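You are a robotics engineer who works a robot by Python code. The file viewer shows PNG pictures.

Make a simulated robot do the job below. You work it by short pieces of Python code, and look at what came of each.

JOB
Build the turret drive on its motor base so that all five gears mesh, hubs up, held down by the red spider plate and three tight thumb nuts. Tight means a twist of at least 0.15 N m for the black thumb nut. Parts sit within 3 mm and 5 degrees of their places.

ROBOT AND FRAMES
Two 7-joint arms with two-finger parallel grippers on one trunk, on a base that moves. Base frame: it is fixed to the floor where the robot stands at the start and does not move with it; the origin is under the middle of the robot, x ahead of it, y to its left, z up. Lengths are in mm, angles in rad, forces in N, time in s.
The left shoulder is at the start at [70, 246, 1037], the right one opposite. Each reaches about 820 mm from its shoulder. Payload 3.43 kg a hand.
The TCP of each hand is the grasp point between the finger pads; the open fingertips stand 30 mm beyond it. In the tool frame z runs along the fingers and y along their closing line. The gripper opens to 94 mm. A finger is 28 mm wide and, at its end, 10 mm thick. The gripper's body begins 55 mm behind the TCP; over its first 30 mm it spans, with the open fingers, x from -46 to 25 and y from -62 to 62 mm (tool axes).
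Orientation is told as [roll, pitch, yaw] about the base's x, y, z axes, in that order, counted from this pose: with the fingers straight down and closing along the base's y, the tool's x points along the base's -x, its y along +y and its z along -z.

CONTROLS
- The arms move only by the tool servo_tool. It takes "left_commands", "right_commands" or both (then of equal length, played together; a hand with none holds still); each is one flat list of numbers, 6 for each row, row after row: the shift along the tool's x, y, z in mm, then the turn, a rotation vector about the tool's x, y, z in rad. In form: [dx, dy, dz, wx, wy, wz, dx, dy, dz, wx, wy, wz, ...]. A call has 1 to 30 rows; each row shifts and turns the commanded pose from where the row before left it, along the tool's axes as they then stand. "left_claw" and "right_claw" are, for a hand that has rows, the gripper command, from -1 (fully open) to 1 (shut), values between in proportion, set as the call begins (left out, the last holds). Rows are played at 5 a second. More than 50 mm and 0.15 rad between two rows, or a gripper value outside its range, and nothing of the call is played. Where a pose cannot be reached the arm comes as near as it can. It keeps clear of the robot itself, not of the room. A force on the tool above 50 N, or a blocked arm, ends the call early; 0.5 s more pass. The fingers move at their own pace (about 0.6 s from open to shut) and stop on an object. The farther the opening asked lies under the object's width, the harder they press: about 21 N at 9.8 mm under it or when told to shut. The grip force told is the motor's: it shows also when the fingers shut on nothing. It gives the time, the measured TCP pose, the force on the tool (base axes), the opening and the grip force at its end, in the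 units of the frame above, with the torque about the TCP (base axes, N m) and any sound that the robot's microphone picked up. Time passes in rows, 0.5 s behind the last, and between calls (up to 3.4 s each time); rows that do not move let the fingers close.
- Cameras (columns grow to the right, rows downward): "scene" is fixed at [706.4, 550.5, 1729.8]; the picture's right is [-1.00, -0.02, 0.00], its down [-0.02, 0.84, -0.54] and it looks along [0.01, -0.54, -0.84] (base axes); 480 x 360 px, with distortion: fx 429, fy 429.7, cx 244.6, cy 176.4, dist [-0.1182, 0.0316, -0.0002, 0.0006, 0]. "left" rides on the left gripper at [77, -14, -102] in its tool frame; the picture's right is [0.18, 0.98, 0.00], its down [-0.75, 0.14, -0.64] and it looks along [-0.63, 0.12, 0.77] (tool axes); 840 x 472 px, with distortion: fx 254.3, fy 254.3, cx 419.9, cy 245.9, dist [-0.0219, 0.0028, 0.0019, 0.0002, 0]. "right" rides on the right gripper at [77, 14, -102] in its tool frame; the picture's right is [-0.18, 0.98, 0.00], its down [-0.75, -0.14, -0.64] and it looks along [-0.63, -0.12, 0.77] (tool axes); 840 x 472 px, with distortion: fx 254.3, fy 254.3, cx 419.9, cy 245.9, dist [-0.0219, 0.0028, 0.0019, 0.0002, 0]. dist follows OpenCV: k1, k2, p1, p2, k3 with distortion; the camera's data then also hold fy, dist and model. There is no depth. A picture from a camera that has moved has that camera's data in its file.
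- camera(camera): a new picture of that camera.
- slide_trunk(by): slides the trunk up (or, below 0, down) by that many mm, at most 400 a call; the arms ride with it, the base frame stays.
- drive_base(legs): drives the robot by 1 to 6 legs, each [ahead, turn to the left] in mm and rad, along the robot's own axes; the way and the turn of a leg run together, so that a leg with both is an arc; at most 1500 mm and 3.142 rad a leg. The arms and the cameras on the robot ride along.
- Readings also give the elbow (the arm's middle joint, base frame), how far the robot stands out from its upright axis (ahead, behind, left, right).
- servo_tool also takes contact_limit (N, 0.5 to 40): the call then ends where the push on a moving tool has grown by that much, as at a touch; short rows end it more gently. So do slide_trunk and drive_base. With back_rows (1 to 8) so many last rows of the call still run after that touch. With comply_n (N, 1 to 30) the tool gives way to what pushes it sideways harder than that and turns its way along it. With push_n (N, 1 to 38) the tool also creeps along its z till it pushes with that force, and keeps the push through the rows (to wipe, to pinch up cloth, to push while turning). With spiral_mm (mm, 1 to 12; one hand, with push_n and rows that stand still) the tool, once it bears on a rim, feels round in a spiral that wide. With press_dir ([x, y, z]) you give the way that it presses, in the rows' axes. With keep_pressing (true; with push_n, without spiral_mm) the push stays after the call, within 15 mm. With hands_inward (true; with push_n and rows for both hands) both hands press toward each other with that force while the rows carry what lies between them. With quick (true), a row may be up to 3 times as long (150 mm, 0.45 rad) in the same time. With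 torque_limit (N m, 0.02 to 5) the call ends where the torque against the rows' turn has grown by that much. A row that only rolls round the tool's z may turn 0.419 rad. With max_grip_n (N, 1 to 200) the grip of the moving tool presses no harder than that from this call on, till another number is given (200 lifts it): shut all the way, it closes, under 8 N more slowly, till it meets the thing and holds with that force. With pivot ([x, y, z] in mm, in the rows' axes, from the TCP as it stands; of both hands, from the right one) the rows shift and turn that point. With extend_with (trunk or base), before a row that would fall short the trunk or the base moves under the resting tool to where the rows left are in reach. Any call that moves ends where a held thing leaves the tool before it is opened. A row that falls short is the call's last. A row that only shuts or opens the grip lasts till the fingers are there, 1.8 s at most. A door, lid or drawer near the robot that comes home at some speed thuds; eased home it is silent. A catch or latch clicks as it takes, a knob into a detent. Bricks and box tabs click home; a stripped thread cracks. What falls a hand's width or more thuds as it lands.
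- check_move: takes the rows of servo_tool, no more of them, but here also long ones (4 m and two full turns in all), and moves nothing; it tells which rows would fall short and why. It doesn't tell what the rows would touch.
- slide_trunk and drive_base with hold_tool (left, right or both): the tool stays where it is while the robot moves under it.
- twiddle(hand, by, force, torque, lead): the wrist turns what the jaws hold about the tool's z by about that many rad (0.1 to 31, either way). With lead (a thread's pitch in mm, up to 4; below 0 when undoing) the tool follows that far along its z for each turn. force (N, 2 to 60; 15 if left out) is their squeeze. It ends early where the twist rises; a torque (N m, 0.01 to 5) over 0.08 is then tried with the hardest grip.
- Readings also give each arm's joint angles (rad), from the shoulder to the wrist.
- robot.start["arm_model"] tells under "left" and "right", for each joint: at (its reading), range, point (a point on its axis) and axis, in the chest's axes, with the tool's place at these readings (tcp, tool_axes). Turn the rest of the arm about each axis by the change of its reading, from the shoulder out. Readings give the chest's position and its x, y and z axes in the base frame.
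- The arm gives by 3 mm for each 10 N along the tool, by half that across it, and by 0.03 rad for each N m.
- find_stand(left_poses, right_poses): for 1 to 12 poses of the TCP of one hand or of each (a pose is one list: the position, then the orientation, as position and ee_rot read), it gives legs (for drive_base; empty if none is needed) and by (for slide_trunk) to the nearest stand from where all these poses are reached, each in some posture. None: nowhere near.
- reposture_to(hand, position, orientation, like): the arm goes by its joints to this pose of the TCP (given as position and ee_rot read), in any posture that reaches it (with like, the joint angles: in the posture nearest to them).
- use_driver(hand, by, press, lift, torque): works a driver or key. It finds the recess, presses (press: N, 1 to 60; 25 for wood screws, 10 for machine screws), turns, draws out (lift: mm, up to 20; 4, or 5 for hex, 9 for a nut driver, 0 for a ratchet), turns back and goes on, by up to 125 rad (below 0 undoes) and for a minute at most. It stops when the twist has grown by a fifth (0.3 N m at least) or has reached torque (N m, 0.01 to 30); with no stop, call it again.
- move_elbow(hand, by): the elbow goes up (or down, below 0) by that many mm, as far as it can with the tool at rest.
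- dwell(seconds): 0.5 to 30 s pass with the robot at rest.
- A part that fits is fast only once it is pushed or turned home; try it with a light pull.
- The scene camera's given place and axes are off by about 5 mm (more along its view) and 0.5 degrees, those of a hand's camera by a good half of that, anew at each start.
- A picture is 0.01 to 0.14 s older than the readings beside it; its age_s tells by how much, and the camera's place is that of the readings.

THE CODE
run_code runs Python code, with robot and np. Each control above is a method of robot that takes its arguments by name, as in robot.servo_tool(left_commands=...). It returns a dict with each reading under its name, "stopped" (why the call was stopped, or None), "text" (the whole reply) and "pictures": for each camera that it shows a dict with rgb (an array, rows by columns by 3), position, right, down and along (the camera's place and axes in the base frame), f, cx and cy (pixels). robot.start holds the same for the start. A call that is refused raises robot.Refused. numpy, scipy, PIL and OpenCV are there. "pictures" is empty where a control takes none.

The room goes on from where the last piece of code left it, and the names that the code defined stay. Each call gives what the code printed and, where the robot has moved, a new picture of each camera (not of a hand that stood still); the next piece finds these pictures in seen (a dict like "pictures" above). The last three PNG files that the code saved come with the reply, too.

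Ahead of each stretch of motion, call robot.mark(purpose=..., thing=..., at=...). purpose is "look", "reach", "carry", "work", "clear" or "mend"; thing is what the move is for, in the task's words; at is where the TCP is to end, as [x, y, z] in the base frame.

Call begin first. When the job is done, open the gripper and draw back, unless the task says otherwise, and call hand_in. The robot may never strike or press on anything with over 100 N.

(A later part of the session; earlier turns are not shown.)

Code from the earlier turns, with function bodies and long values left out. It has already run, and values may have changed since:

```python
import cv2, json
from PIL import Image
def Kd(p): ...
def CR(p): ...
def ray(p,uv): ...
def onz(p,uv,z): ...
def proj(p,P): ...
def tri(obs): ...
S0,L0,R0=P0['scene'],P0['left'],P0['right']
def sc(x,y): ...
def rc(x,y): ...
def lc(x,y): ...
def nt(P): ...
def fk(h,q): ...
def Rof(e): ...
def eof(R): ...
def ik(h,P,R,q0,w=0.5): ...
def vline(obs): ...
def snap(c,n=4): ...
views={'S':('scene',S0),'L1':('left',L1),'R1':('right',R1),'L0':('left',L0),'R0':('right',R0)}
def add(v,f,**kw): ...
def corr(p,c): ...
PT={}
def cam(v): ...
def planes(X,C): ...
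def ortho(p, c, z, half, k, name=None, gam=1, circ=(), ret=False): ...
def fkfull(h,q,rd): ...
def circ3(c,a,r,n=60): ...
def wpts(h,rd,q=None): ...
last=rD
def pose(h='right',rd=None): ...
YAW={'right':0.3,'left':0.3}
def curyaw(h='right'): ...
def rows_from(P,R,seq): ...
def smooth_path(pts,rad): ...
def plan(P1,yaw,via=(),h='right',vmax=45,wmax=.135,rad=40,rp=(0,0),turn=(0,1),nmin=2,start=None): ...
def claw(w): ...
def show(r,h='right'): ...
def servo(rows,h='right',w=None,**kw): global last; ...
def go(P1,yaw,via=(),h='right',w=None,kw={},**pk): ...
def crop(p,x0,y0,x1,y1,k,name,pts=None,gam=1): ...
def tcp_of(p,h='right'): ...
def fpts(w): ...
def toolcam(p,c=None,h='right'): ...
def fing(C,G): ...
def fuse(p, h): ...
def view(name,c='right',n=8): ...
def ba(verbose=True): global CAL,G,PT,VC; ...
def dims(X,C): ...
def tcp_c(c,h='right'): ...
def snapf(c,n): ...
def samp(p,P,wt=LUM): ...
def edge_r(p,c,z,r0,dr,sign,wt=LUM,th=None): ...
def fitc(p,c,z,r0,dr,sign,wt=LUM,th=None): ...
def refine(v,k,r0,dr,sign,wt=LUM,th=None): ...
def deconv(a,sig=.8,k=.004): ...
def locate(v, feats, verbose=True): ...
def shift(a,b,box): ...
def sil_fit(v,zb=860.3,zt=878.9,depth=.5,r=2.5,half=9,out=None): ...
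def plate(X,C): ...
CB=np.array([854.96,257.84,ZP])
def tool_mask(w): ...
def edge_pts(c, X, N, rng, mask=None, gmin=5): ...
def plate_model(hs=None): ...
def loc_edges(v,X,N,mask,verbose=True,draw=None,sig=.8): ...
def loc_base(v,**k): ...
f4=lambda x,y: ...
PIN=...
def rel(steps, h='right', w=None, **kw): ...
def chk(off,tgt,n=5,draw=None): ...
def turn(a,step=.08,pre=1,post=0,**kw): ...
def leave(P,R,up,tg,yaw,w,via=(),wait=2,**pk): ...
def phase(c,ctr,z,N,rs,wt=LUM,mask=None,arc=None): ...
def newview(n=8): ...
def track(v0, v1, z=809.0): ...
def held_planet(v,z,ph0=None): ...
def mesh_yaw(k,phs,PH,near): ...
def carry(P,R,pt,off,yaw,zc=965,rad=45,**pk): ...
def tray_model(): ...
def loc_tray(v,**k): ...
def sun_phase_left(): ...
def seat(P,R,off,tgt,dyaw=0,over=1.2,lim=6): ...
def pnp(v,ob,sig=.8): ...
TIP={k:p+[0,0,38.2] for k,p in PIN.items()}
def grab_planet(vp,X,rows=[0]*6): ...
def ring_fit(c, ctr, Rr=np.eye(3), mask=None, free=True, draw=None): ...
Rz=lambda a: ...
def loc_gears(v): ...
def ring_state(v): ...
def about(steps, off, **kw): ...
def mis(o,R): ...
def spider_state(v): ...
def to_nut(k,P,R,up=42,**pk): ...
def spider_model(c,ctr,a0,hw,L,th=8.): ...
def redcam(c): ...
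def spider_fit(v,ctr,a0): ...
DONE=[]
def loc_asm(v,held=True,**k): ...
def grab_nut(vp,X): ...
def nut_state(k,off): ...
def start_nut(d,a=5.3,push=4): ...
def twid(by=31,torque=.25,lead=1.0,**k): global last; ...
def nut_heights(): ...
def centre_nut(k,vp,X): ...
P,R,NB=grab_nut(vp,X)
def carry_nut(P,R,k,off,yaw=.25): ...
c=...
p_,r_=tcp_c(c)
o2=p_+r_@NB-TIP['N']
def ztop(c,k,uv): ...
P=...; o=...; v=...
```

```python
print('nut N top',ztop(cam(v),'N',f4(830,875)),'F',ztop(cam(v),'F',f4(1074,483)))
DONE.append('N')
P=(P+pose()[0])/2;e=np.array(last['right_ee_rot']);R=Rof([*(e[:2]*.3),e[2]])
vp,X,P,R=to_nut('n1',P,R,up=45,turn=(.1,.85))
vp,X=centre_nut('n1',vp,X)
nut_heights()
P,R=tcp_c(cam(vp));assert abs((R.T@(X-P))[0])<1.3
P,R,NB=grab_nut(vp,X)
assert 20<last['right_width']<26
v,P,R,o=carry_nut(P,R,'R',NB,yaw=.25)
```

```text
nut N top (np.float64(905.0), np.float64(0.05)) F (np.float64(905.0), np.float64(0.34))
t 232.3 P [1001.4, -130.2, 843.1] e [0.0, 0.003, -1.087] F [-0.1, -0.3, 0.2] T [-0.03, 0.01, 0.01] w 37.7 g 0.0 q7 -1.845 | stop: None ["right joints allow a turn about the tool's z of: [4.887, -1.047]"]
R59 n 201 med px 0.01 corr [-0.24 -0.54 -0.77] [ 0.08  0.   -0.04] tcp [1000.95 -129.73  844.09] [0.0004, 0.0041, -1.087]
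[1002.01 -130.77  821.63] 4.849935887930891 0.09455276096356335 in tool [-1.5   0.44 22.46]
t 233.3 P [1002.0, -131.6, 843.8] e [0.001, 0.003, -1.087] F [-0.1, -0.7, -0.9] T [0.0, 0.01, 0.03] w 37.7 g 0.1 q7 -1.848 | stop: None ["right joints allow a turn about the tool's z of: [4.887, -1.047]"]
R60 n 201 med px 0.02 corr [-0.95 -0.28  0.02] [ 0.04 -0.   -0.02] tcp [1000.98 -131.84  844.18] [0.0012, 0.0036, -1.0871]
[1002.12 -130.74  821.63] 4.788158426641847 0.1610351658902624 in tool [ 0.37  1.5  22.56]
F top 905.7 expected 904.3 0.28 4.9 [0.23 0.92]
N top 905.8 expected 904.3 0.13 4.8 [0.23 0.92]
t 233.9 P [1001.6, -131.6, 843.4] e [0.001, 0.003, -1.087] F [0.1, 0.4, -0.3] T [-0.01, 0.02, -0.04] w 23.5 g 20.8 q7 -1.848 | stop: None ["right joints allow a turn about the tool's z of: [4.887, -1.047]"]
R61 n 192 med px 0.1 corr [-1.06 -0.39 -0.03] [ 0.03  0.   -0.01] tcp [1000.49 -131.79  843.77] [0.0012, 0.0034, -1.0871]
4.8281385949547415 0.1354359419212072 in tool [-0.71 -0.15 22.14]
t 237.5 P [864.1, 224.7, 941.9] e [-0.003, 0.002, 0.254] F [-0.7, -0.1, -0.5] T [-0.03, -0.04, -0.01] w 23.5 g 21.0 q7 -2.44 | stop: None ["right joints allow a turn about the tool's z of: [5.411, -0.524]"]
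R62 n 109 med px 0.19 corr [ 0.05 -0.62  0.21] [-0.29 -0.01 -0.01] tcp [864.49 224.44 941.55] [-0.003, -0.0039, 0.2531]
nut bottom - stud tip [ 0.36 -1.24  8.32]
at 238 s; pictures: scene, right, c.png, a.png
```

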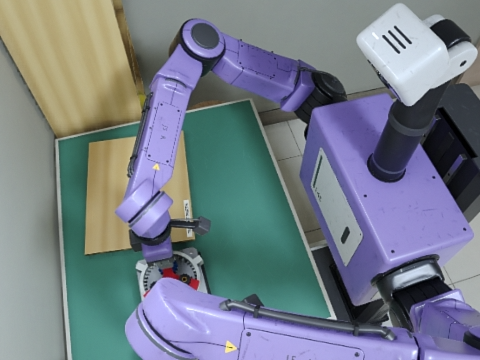

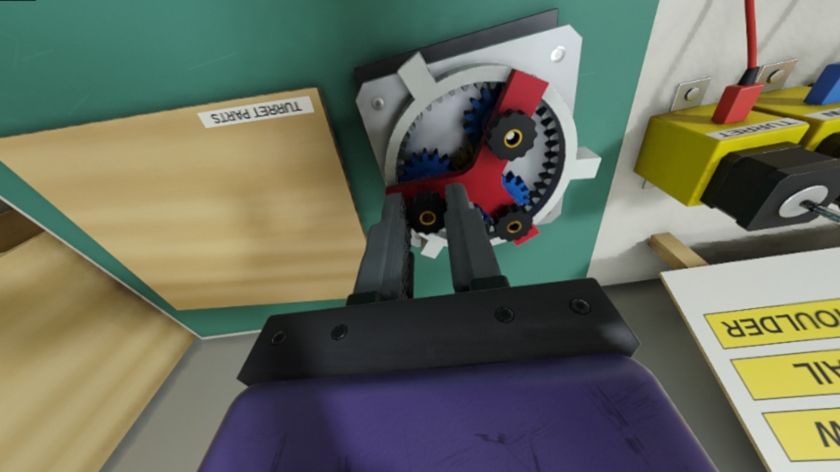

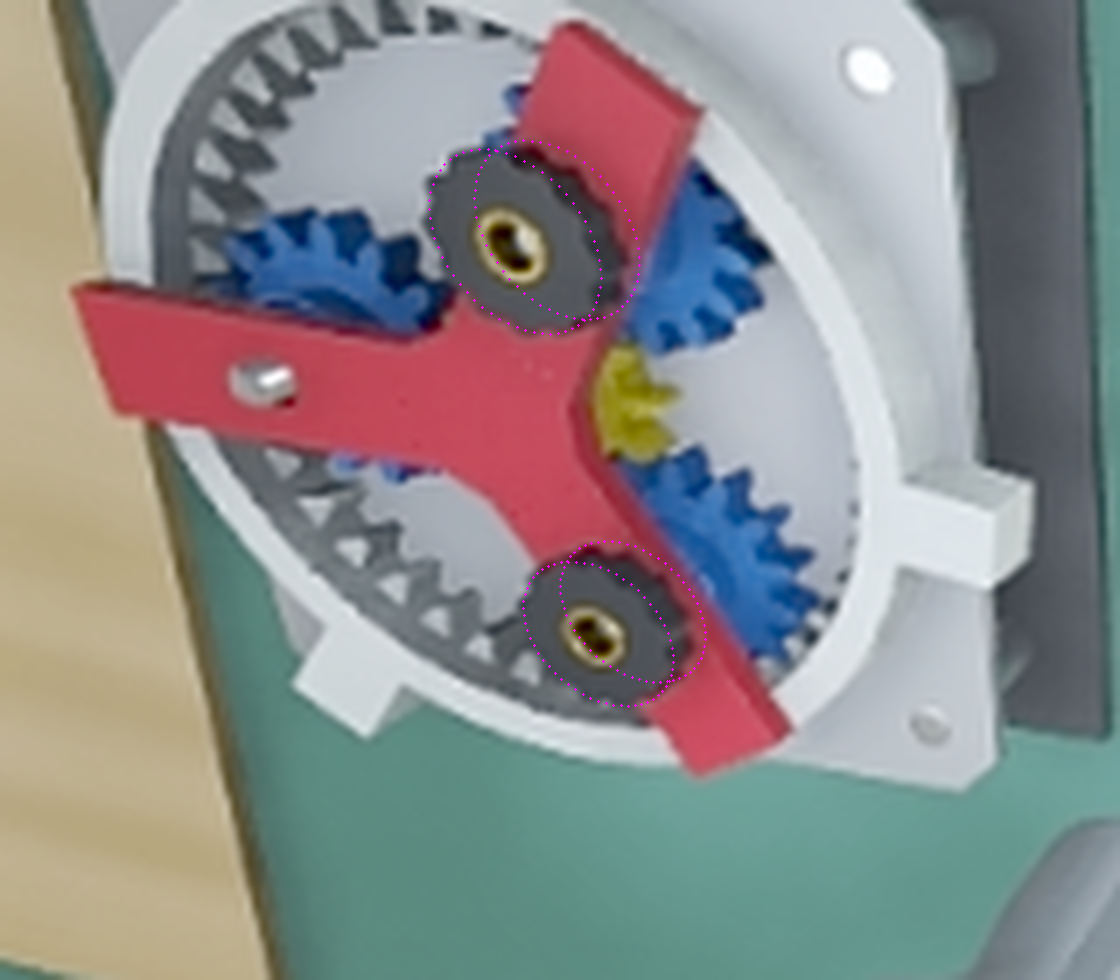

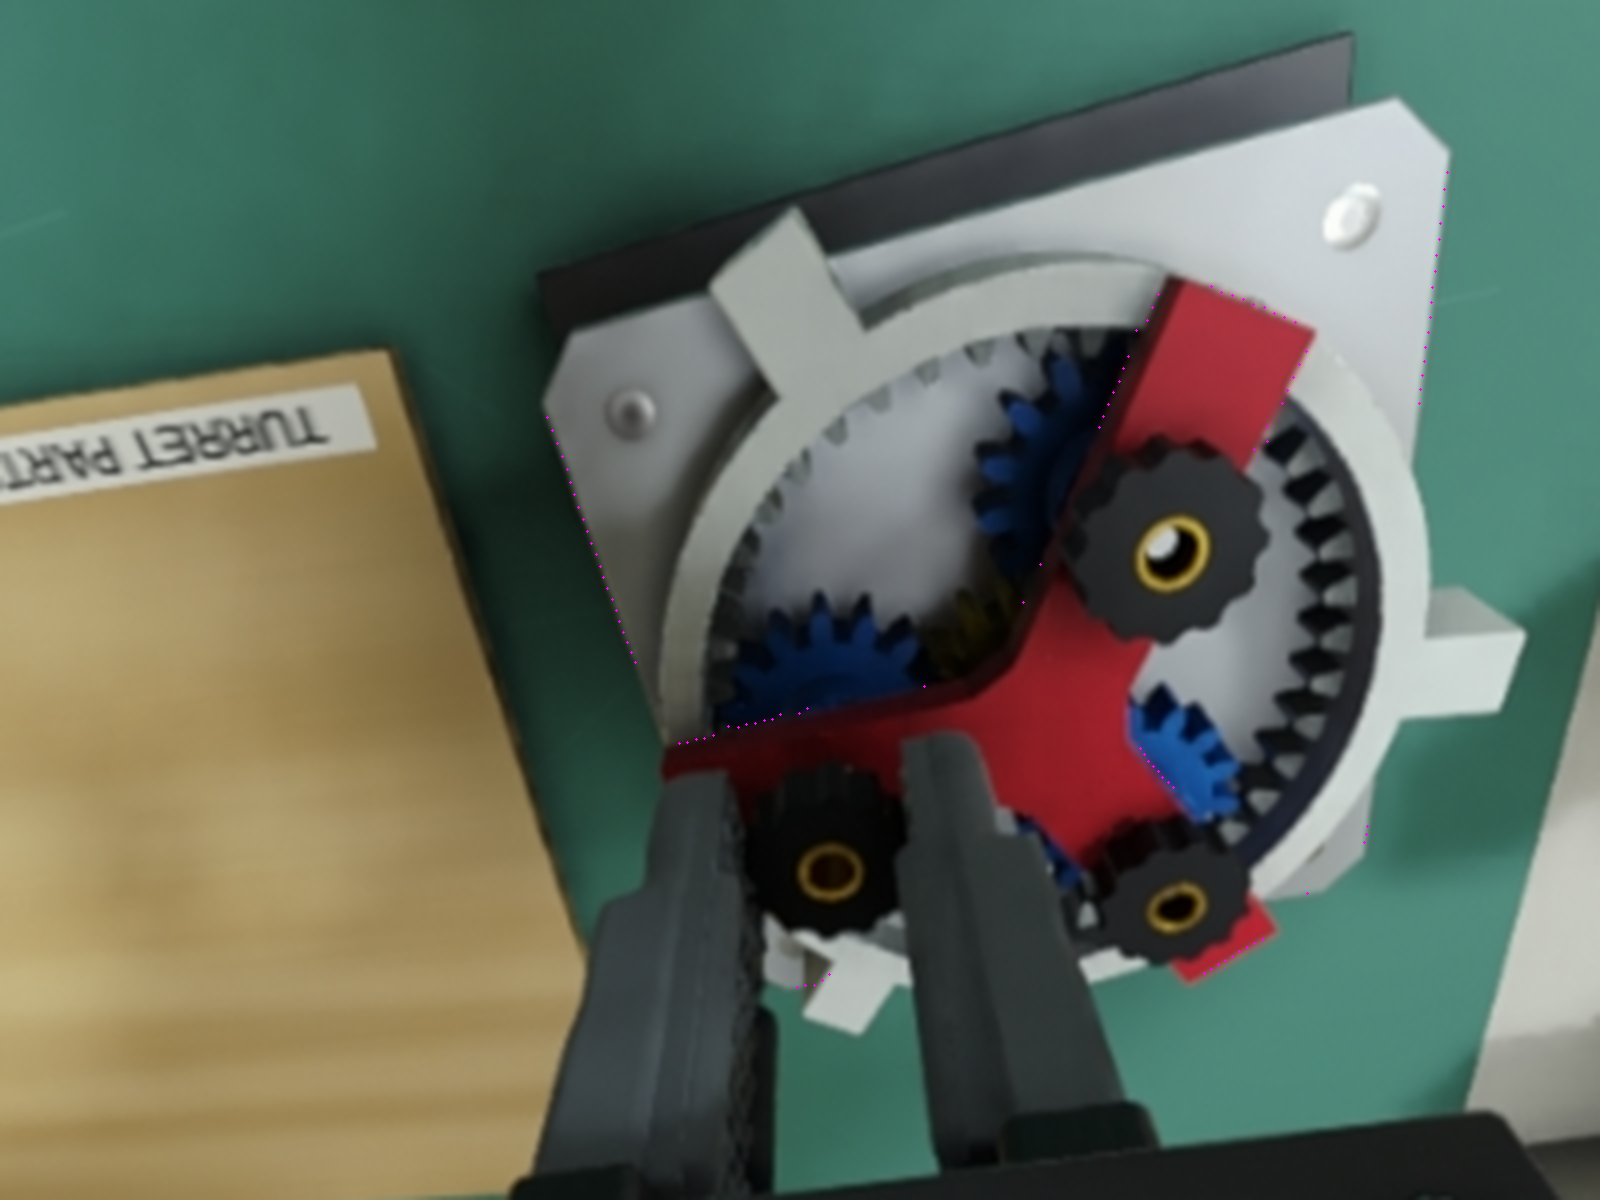

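```python
NT={k:np.r_[p[:2],905.2] for k,p in PIN.items()}
c=pnp(v,[(NT['N'],f4(1173,554)),(NT['F'],f4(1176,907)),(PT['A'],f4(632,414)),(PT['B'],f4(1352,217)),(PT['t2'],f4(387,350))]);p_,r_=tcp_c(c);o2=p_+r_@NB-TIP['R'];print(o2)
bias=(o2-o)/2;o=o+bias
rel([(-o[0]*.3,-o[1]*.3,-2.5),(-o[0]*.3,-o[1]*.3,-3)])
v,P,R,o=nut_state('R',NB);o=o+bias
if np.hypot(*o[:2])<1.4:
    rel([(-o[0]*.4,-o[1]*.4,-.8)]+[(0,0,-1.2)]*7,contact_limit=4)
    v,P,R,o=nut_state('R',NB)
```

```text
res [-0.04 -0.02  0.2   0.1  -0.66 -0.38  0.08  0.23  0.43  0.09] corr [-0.9   0.21 -0.62] [-0.01 -0.    0.02]
[-0.13 -2.2   9.09]
t 238.3 P [864.8, 226.2, 934.9] e [-0.003, 0.002, 0.252] F [1.1, 0.1, -0.1] T [0.0, 0.02, 0.01] w 23.5 g 20.4 q7 -2.431 | stop: None ["right joints allow a turn about the tool's z of: [5.411, -0.524]"]
R63 n 107 med px 0.2 corr [-0.35  0.66  0.86] [-0.02 -0.   -0.01] tcp [865.34 225.64 934.59] [-0.0023, 0.0008, 0.2522]
nut bottom - stud tip [ 1.05 -0.06  1.35]
t 239.9 P [866.0, 226.4, 931.6] e [-0.003, 0.002, 0.252] F [0.3, -0.8, -0.1] T [-0.05, 0.0, 0.01] w 23.5 g 20.9 q7 -2.423 | stop: stopped in row 5 (right hand): the force on the tool changed by as much as was asked; the commanded pose now lies on the row's line, as far along as the tool got ["right joints allow a turn about the tool's z of: [5.411, -0.524]", "stopped in row 5 (right hand): the force on the tool changed by as much as was asked; the commanded pose now lies on the row's line, as far along as the tool got"]
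R64 n 103 med px 0.21 corr [-0.12 -0.7   0.97] [-0.01  0.   -0.16] tcp [865.59 226.51 930.02] [-0.0043, 0.0013, 0.2535]
nut bottom - stud tip [ 1.3   0.75 -3.22]
at 240 s; pictures: scene, right, a.png
```

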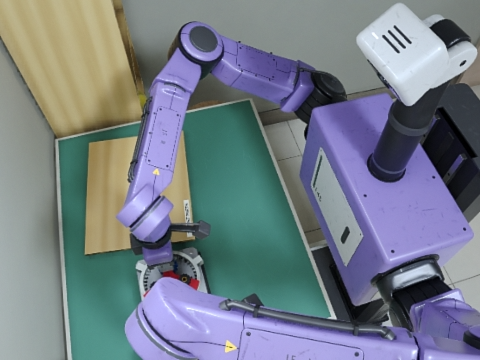

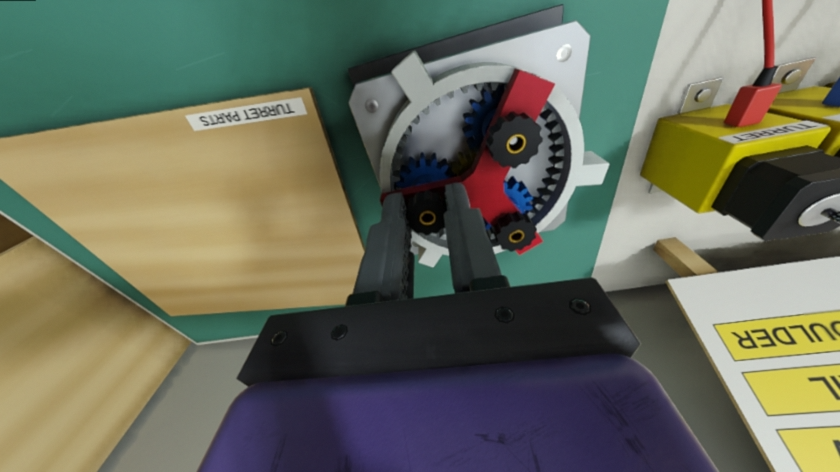

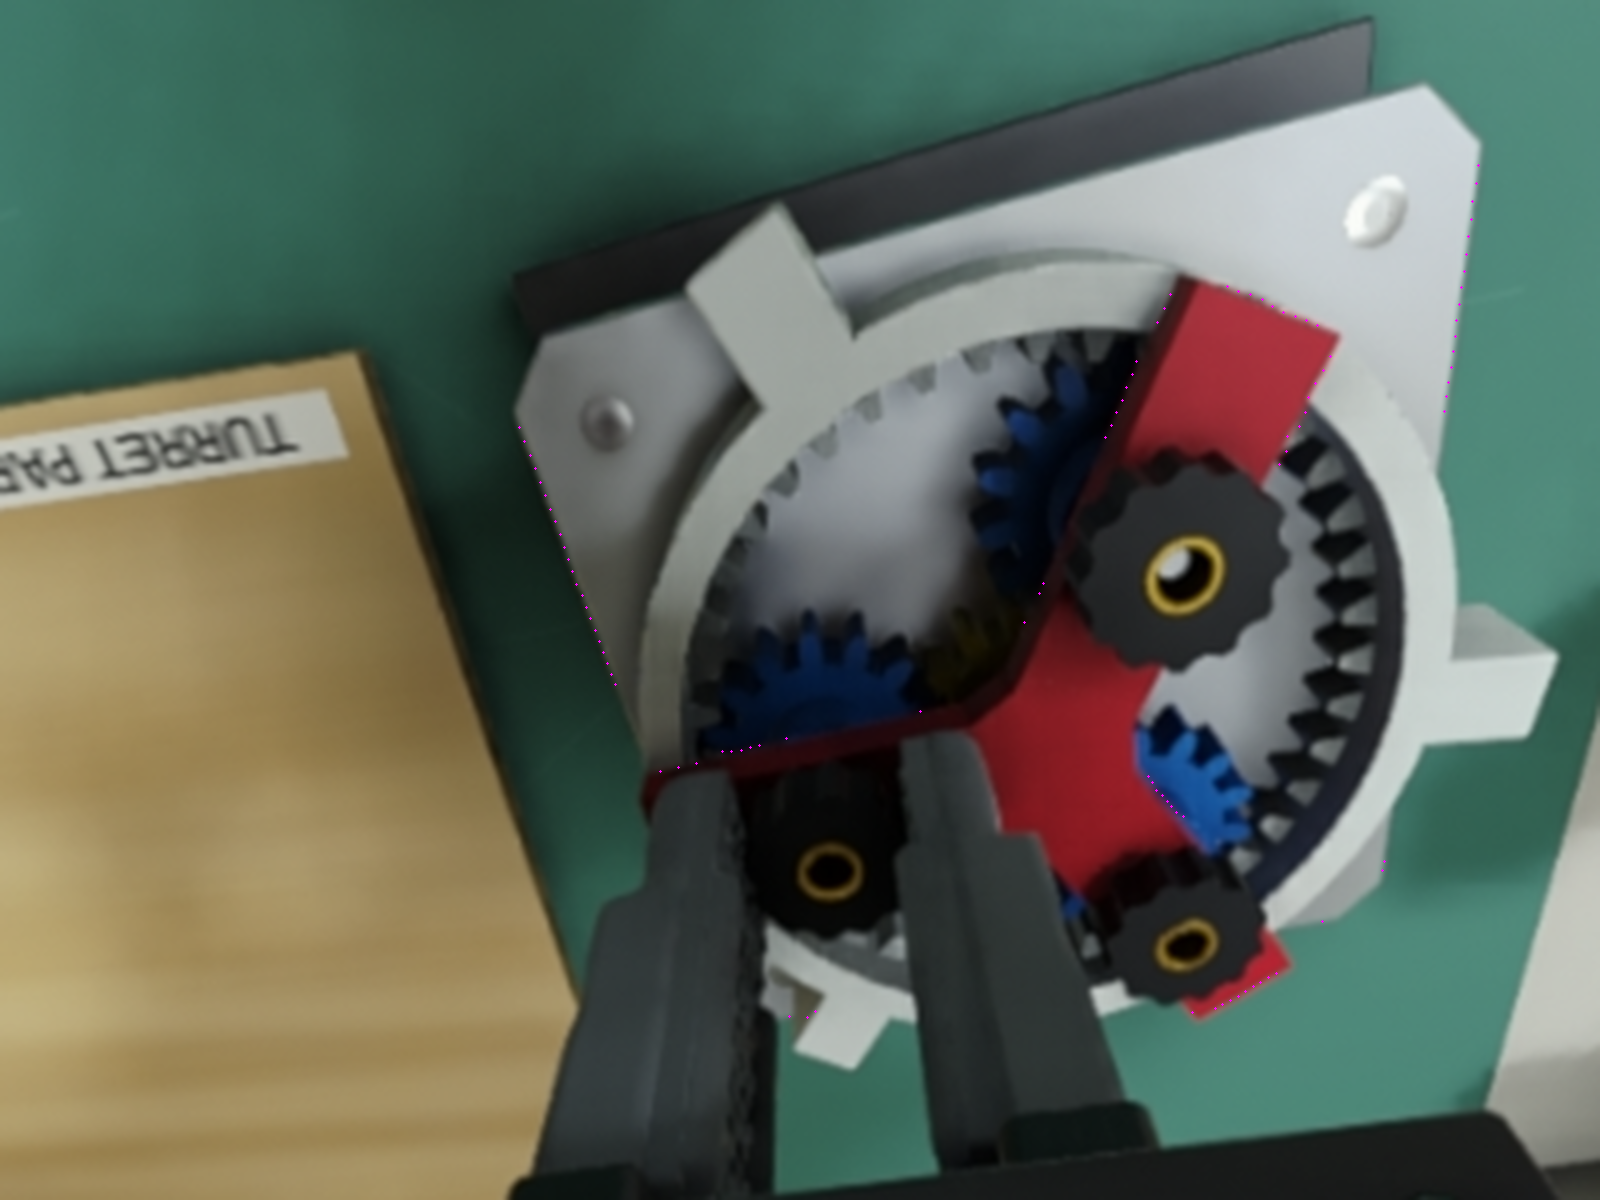

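```python
c=pnp(v,[(NT['N'],f4(1185,576)),(NT['F'],f4(1186,945)),(PT['A'],f4(608,423)),(PT['B'],f4(1376,212)),(PT['t2'],f4(357,353))]);p_,r_=tcp_c(c);o2=p_+r_@NB-TIP['R'];print(o2)
assert np.hypot(*o2[:2])<1.3
robot.mark(purpose='work',thing='black thumb nut',at=[865,226,927])
start_nut((0,0),a=5.15)
z0=last['right_position'][2]
v,P,R,o=nut_state('R',NB)
assert last['stopped'] is None
servo([0,0,-1.1,0,0,0]*2+[0]*12)
if last['right_contact_force'][2]<-.8:
    twid(lead=.9)
    v,P,R,o=nut_state('R',NB)
crop(view('Lx','left',6),170,50,330,190,6,'c.png',gam=.7);
```

```text
res [ 0.02 -0.21  0.19  0.02 -0.62 -0.45  0.03  0.28  0.37  0.4 ] corr [-1.12 -0.76 -0.09] [-0.03  0.01 -0.01]
[ 0.69 -0.22 -2.41]
t 243.6 P [864.4, 226.7, 928.7] e [-0.003, 0.0, 1.389] F [-0.2, -3.6, 1.4] T [-0.01, 0.02, 0.01] w 23.5 g 21.1 q7 2.721 | stop: None ["right joints allow a turn about the tool's z of: [0.175, -5.585]"]
R65 n 119 med px 0.11 corr [0.14 3.64 1.01] [ 1.01 -0.   -0.1 ] tcp [865.04 227.75 929.39] [0.0, 0.0172, 1.3903]
nut bottom - stud tip [ 0.18  2.24 -3.86]
t 244.5 P [864.4, 226.7, 928.7] e [-0.003, 0.0, 1.387] F [-0.4, -0.2, 0.4] T [0.0, 0.03, 0.03] w 23.5 g 21.7 q7 2.723 | stop: None ["right joints allow a turn about the tool's z of: [0.175, -5.585]"]
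at 245 s; pictures: scene, right, a.png, c.png
```

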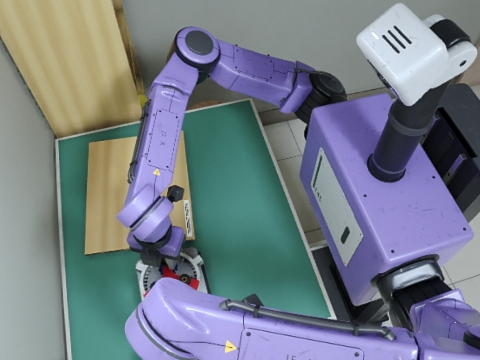

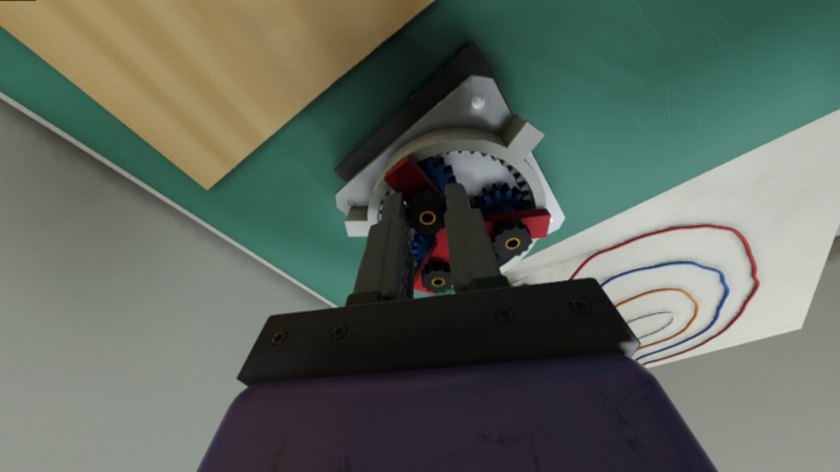

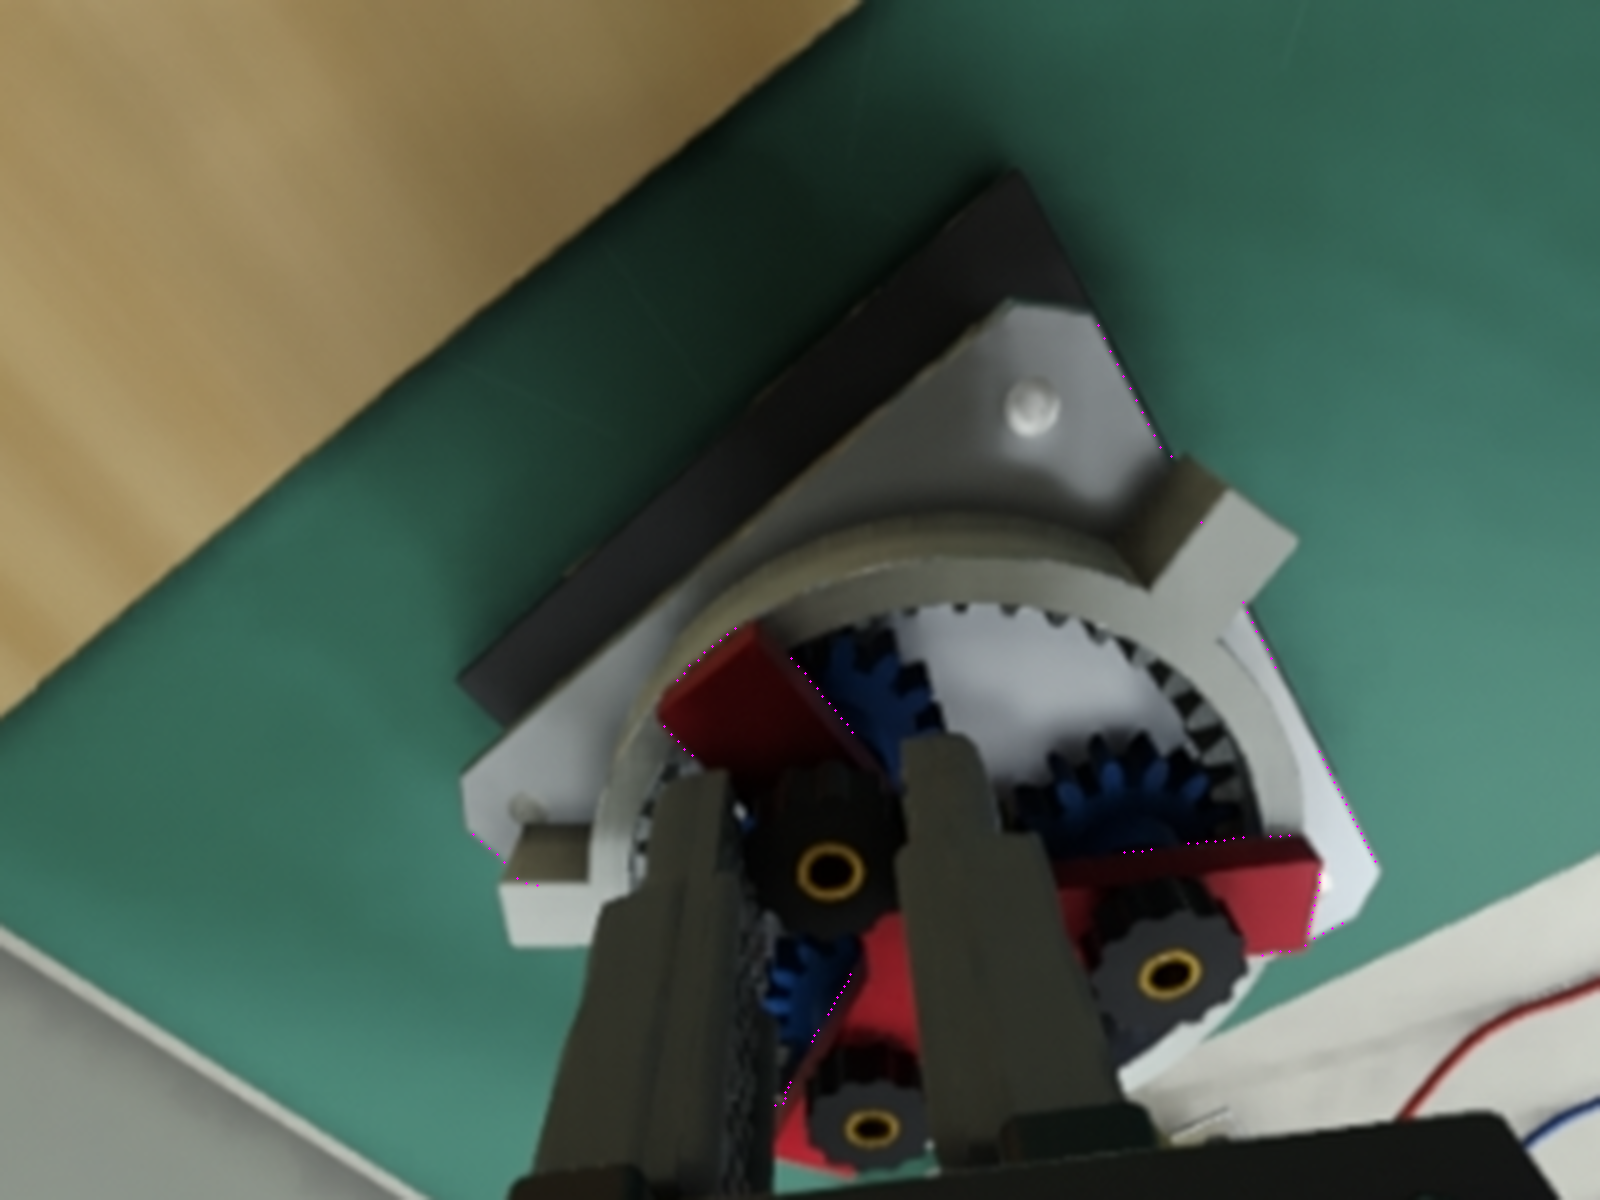

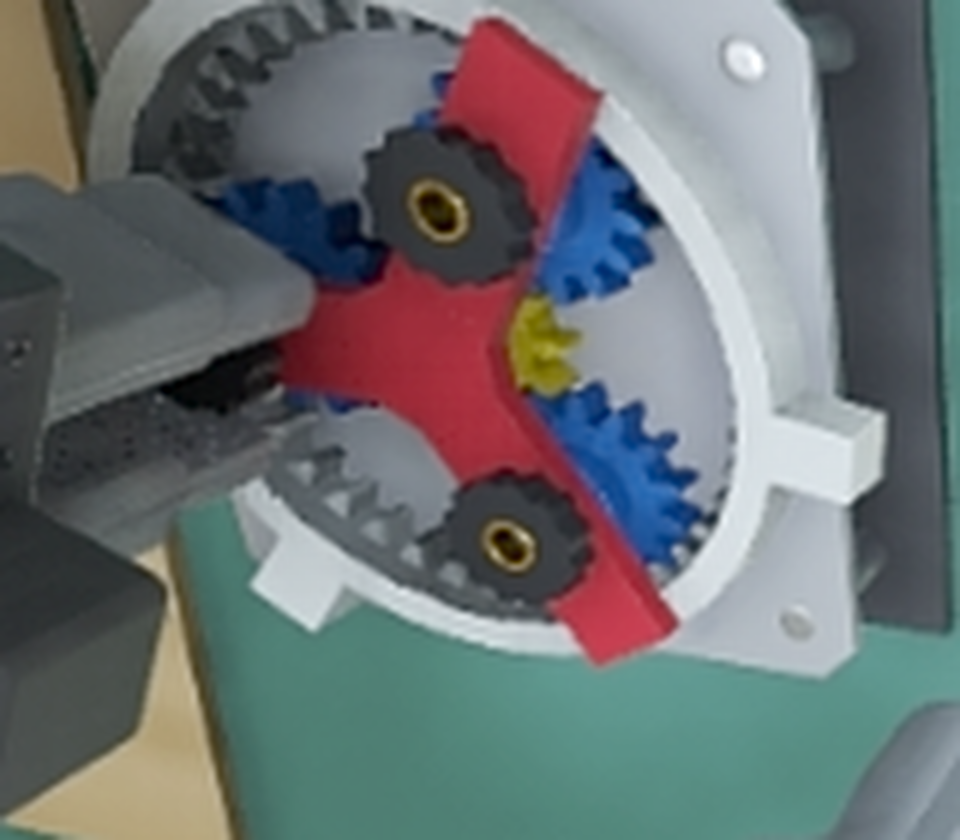

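```python
twid(lead=.9)
v,P,R,o=nut_state('R',NB)
crop(view('Lx','left',6),170,50,330,190,6,'c.png',gam=.7);
```

```text
t 302.8 P [864.9, 226.8, 924.3] e [-0.005, 0.012, -2.035] F [0.8, 0.0, 0.0] T [-0.02, 0.01, 0.02] w 37.5 g 0.1 q7 -0.12 | stop: the twist at the wrist rose to the torque asked for ['fingers rolled: 19.949', 'strokes: 10', 'stopped: the twist at the wrist rose to the torque asked for']
R66 n 170 med px 0.19 corr [-0.9   0.35 -0.53] [-0.01  0.24  0.1 ] tcp [865.14 226.38 925.2 ] [0.0, 0.0114, -2.0335]
nut bottom - stud tip [-0.23  0.5  -8.04]
at 303 s; pictures: scene, right, a.png, c.png
```

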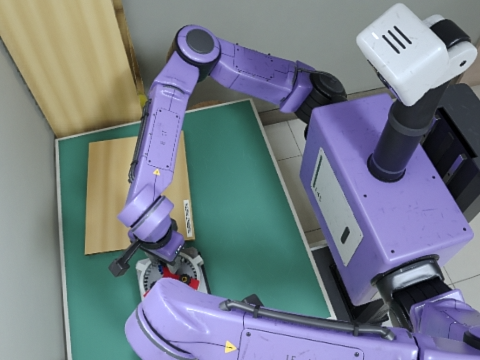

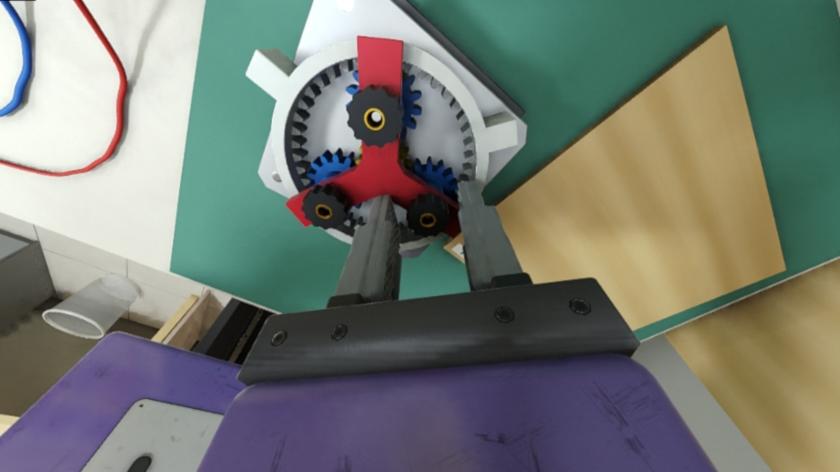

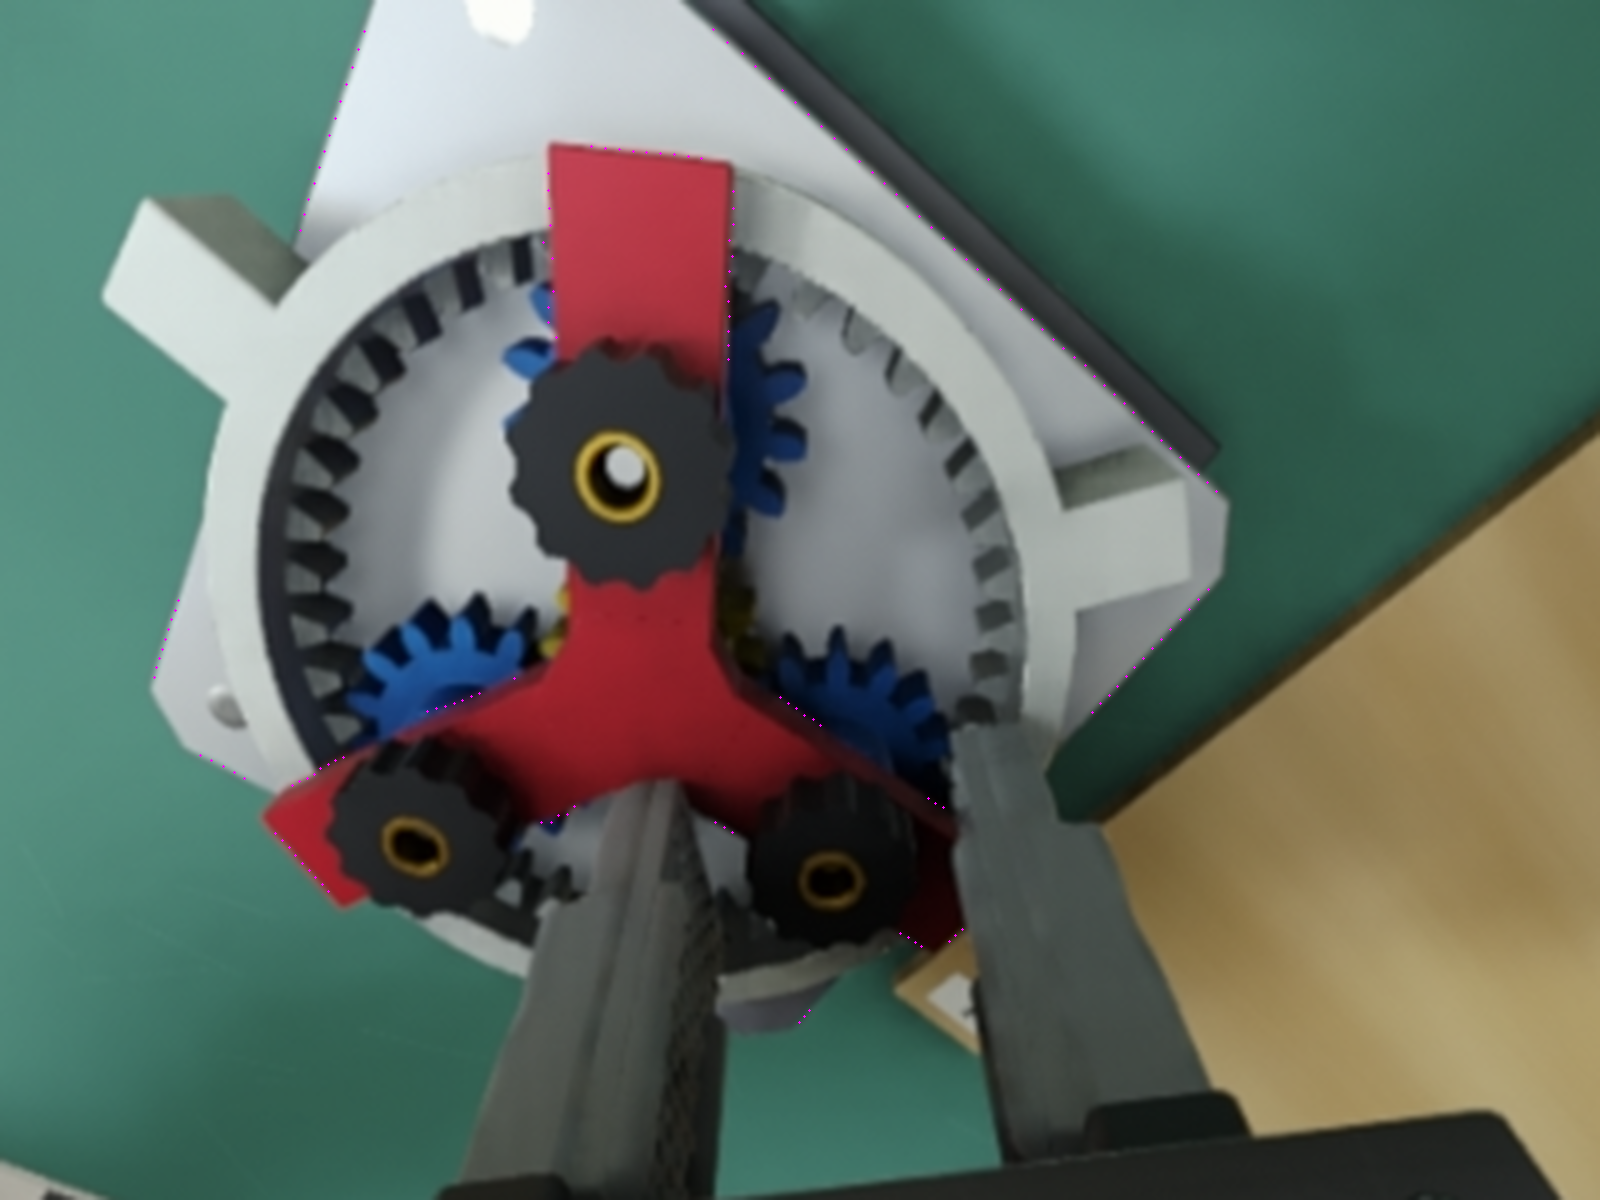

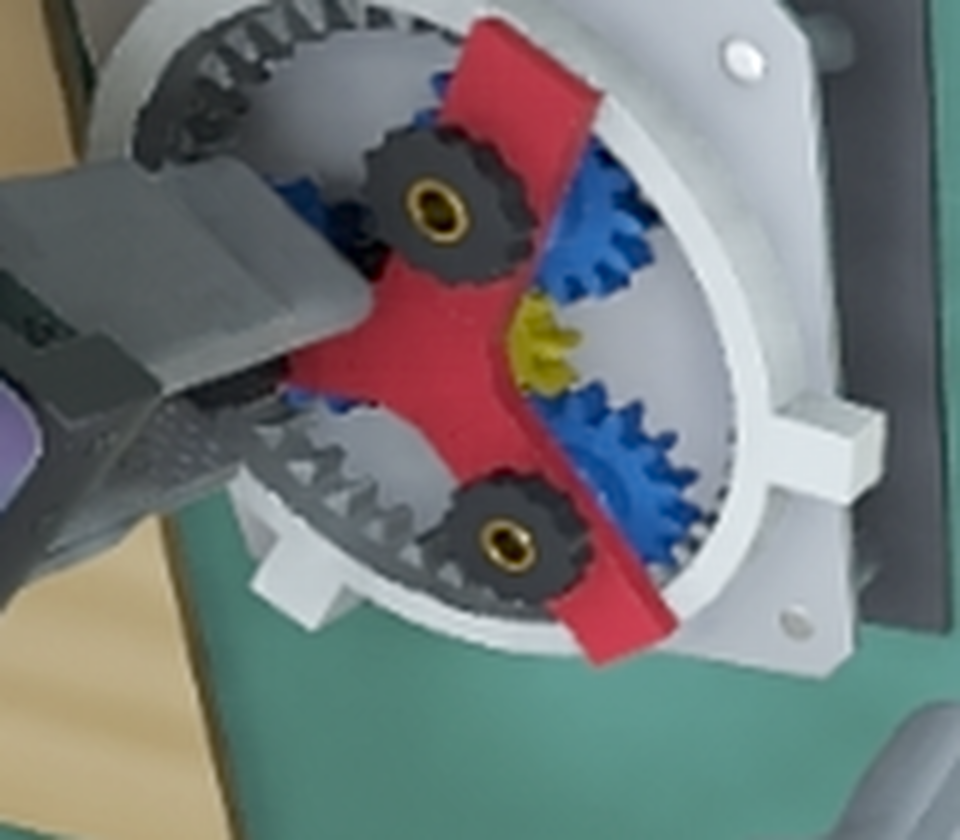

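```python
print('tops',ztop(cam(v),'R',f4(831,881)),ztop(cam(v),'N',f4(415,846)),ztop(cam(v),'F',f4(618,477)))
DONE.append('R')
yaw=YAW['right'];tg=np.array([825,185,1040.])
robot.mark(purpose='clear',thing='black thumb nut',at=tg.tolist())
rel([(0,0,8),(0,0,14),(0,0,12)])
go(tg,yaw,w=94,vmax=30)
v=newview(8);P,R=loc_asm(v,held=False)
c=cam(v);crop(c,290,30,520,220,6,'a.png',gam=.75)
X,Rr=ring_fit(c,CB+[0,0,21.7],Rz(np.radians(-140.6)),tool_mask(94),True);print('ring',X-CB)
nut_heights()
```

```text
tops (np.float64(905.3), np.float64(0.57)) (np.float64(905.2), np.float64(0.79)) (np.float64(905.8), np.float64(0.95))
t 303.9 P [865.2, 225.6, 960.7] e [-0.005, 0.014, -2.036] F [-0.2, -0.3, -0.1] T [-0.01, 0.0, 0.01] w 37.5 g 0.1 q7 -0.176 | stop: None ["right joints allow a turn about the tool's z of: [3.142, -2.793]"]
t 305.7 P [825.7, 186.6, 1040.1] e [-0.003, -0.002, -2.035] F [-0.1, 0.2, -0.3] T [0.01, -0.01, 0.04] w 94.1 g 0.1 q7 -0.234 | stop: None ["right joints allow a turn about the tool's z of: [3.142, -2.618]"]
R67 n 153 med px 0.18 corr [-0.17 -0.24  0.13] [-0.01  0.01  0.02] tcp [ 825.93  185.72 1039.51] [-0.003, -0.0028, -2.0343]
ring n 245 med 0.11 ctr [855.73 257.24 880.99] tilt [-4.14 -0.85]
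ring [ 0.77 -0.6  20.39]
F top 905.9 expected 904.3 0.34 4.9 [0.75 0.42]
N top 906.0 expected 904.3 0.03 4.8 [0.75 0.42]
R top 905.5 expected 904.3 0.04 4.8 [0.75 0.42]
at 306 s; pictures: scene, right, a.png, c.png
```

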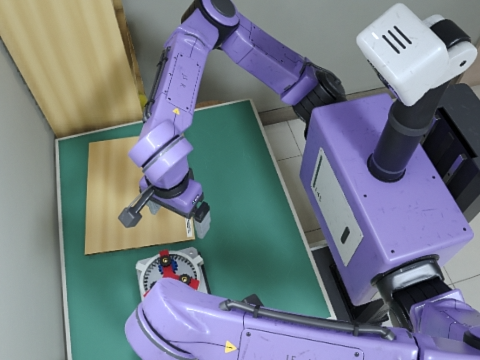

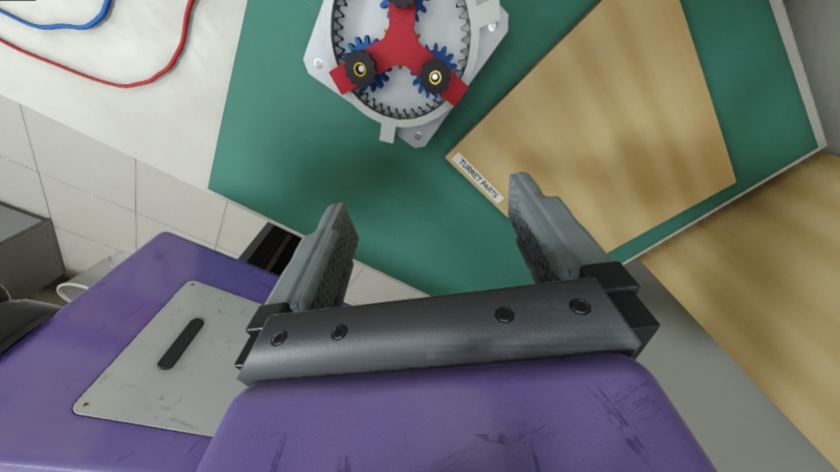

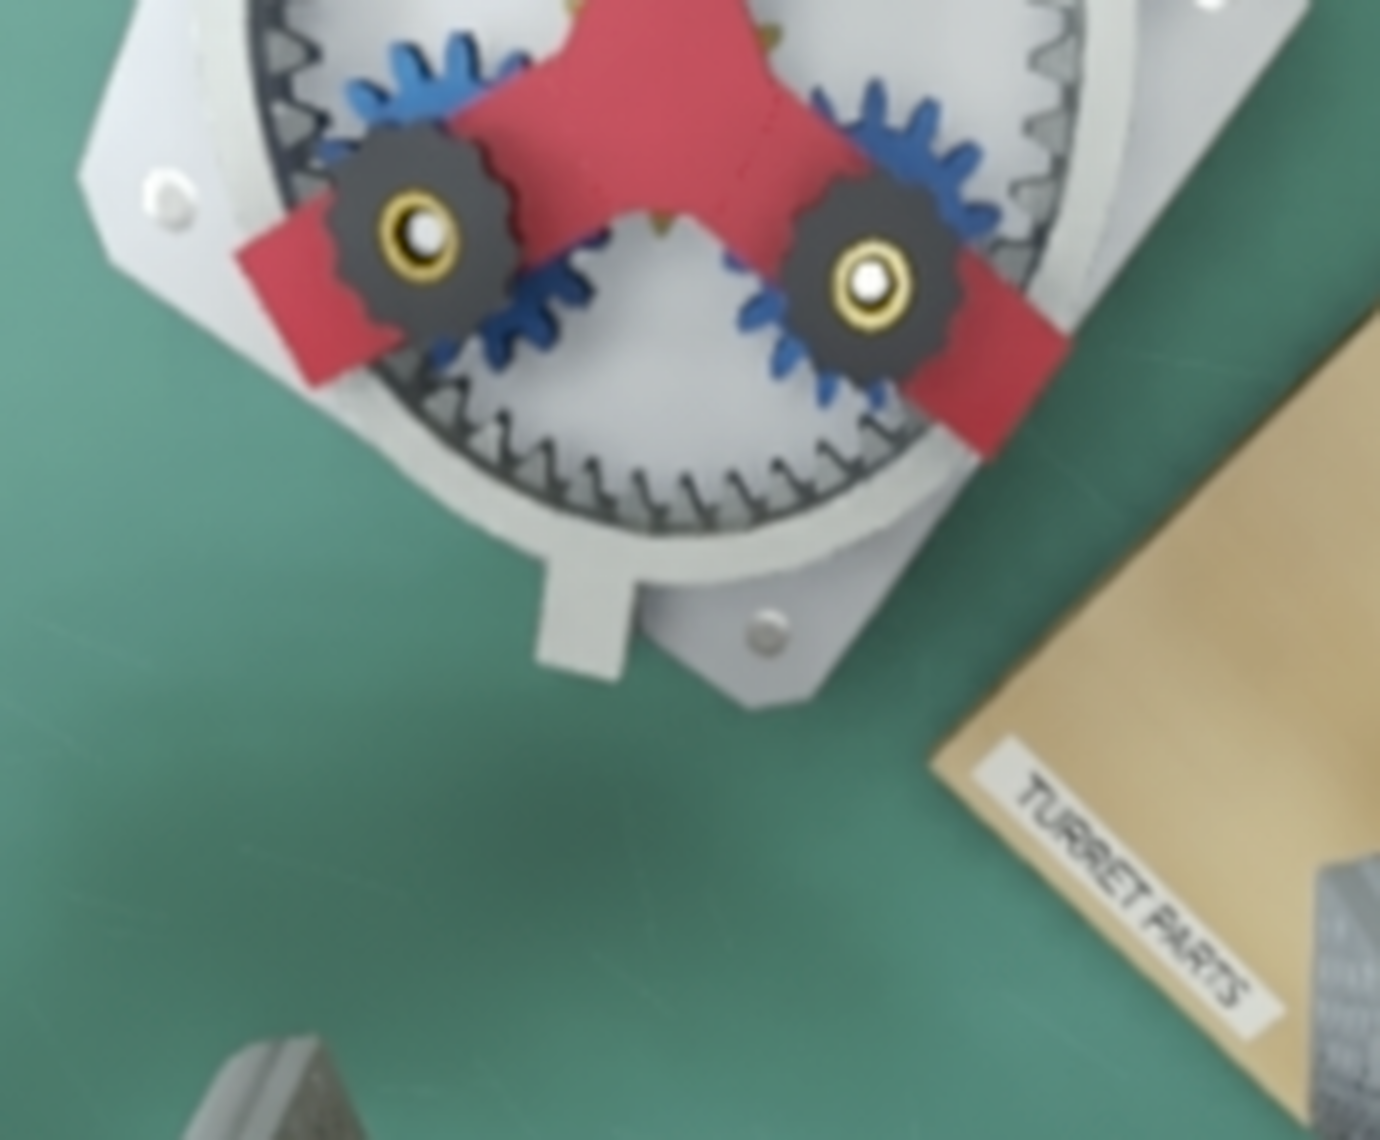

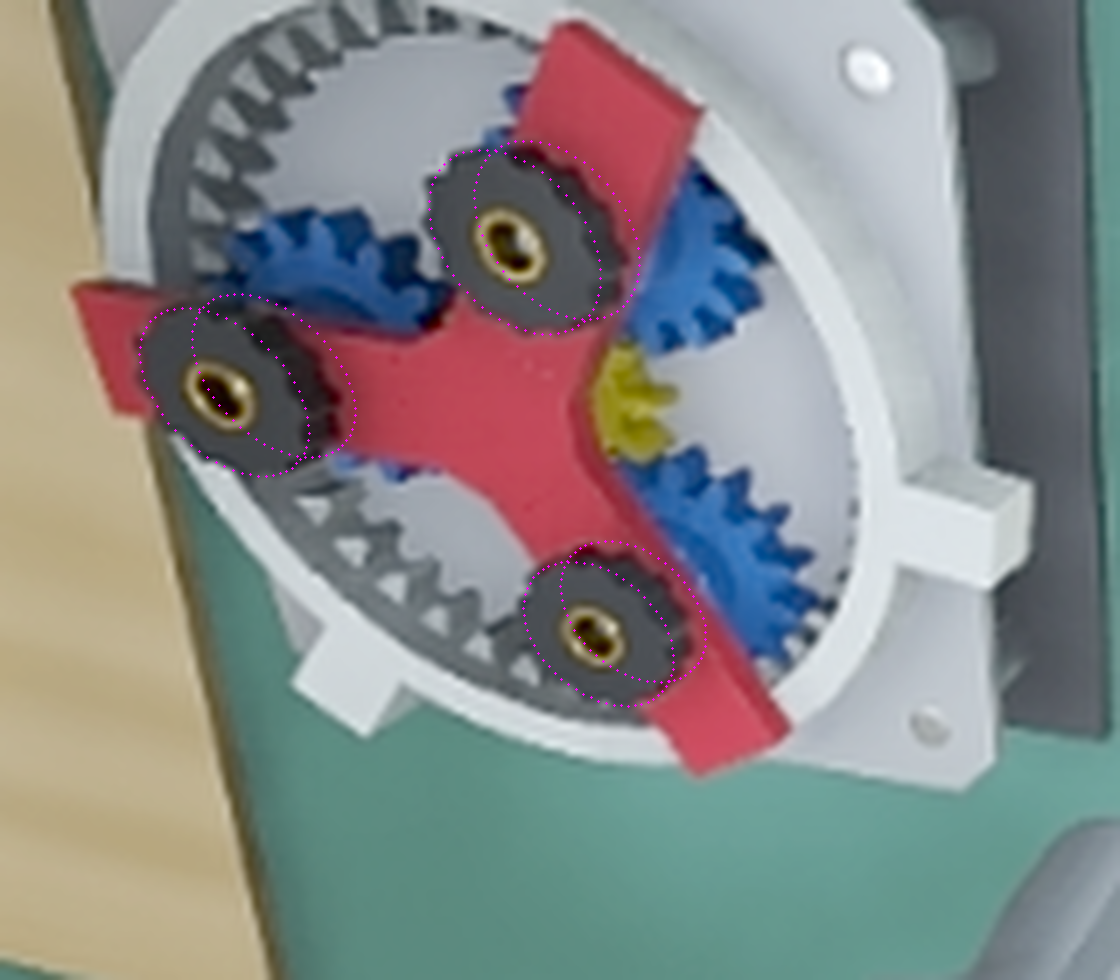

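```python
for vv in('Lx','R66','R64','R58'):
    c=cam(vv);m=np.zeros((472,840),np.uint8) if vv=='Lx' else tool_mask(views[vv][1]['rd']['right_width'])
    a=c['rgb'].astype(int);m|=cv2.dilate((a[...,0]>a[...,1]*2+15).astype(np.uint8),np.ones((7,7),np.uint8))
    print(vv,end=' ');ring_fit(c,CB+[0,0,21.7],Rz(np.radians(-140.6)),m,True)
fl=lambda x,y:(170+(x+.5)/7-.5,50+(y+.5)/7-.5)
print('lug corners',tri([(cam('Lx'),fl(291,683)),(cam('R66'),f4(1190,579))])[0],tri([(cam('Lx'),fl(989,589)),(cam('R66'),f4(146,198))])[0],tri([(cam('R64'),f4(686,286)),(cam(v),(290+620.5/6-.5,30+683.5/6-.5))])[0])
S2=snap('scene',2)
Image.fromarray(np.hstack([cv2.resize(p['rgb'][100:345,50:260],None,fx=3,fy=3,interpolation=cv2.INTER_CUBIC) for p in(S0,S2)])).save('a.png')
```

```text
Lx ring n 337 med 0.1 ctr [856.12 257.53 881.14] tilt [0.17 0.02]
R66 ring n 270 med 0.2 ctr [854.88 257.85 882.21] tilt [0.21 0.06]
R64 ring n 275 med 0.2 ctr [855.75 258.41 881.82] tilt [ 0.23 -0.17]
R58 ring n 274 med 0.2 ctr [855.08 257.53 882.  ] tilt [ 0.2  -0.07]
lug corners [925.54 224.26 883.08] [849.22 336.11 882.53] [799.27 203.3  884.1 ]
at 306 s; pictures: a.png
```

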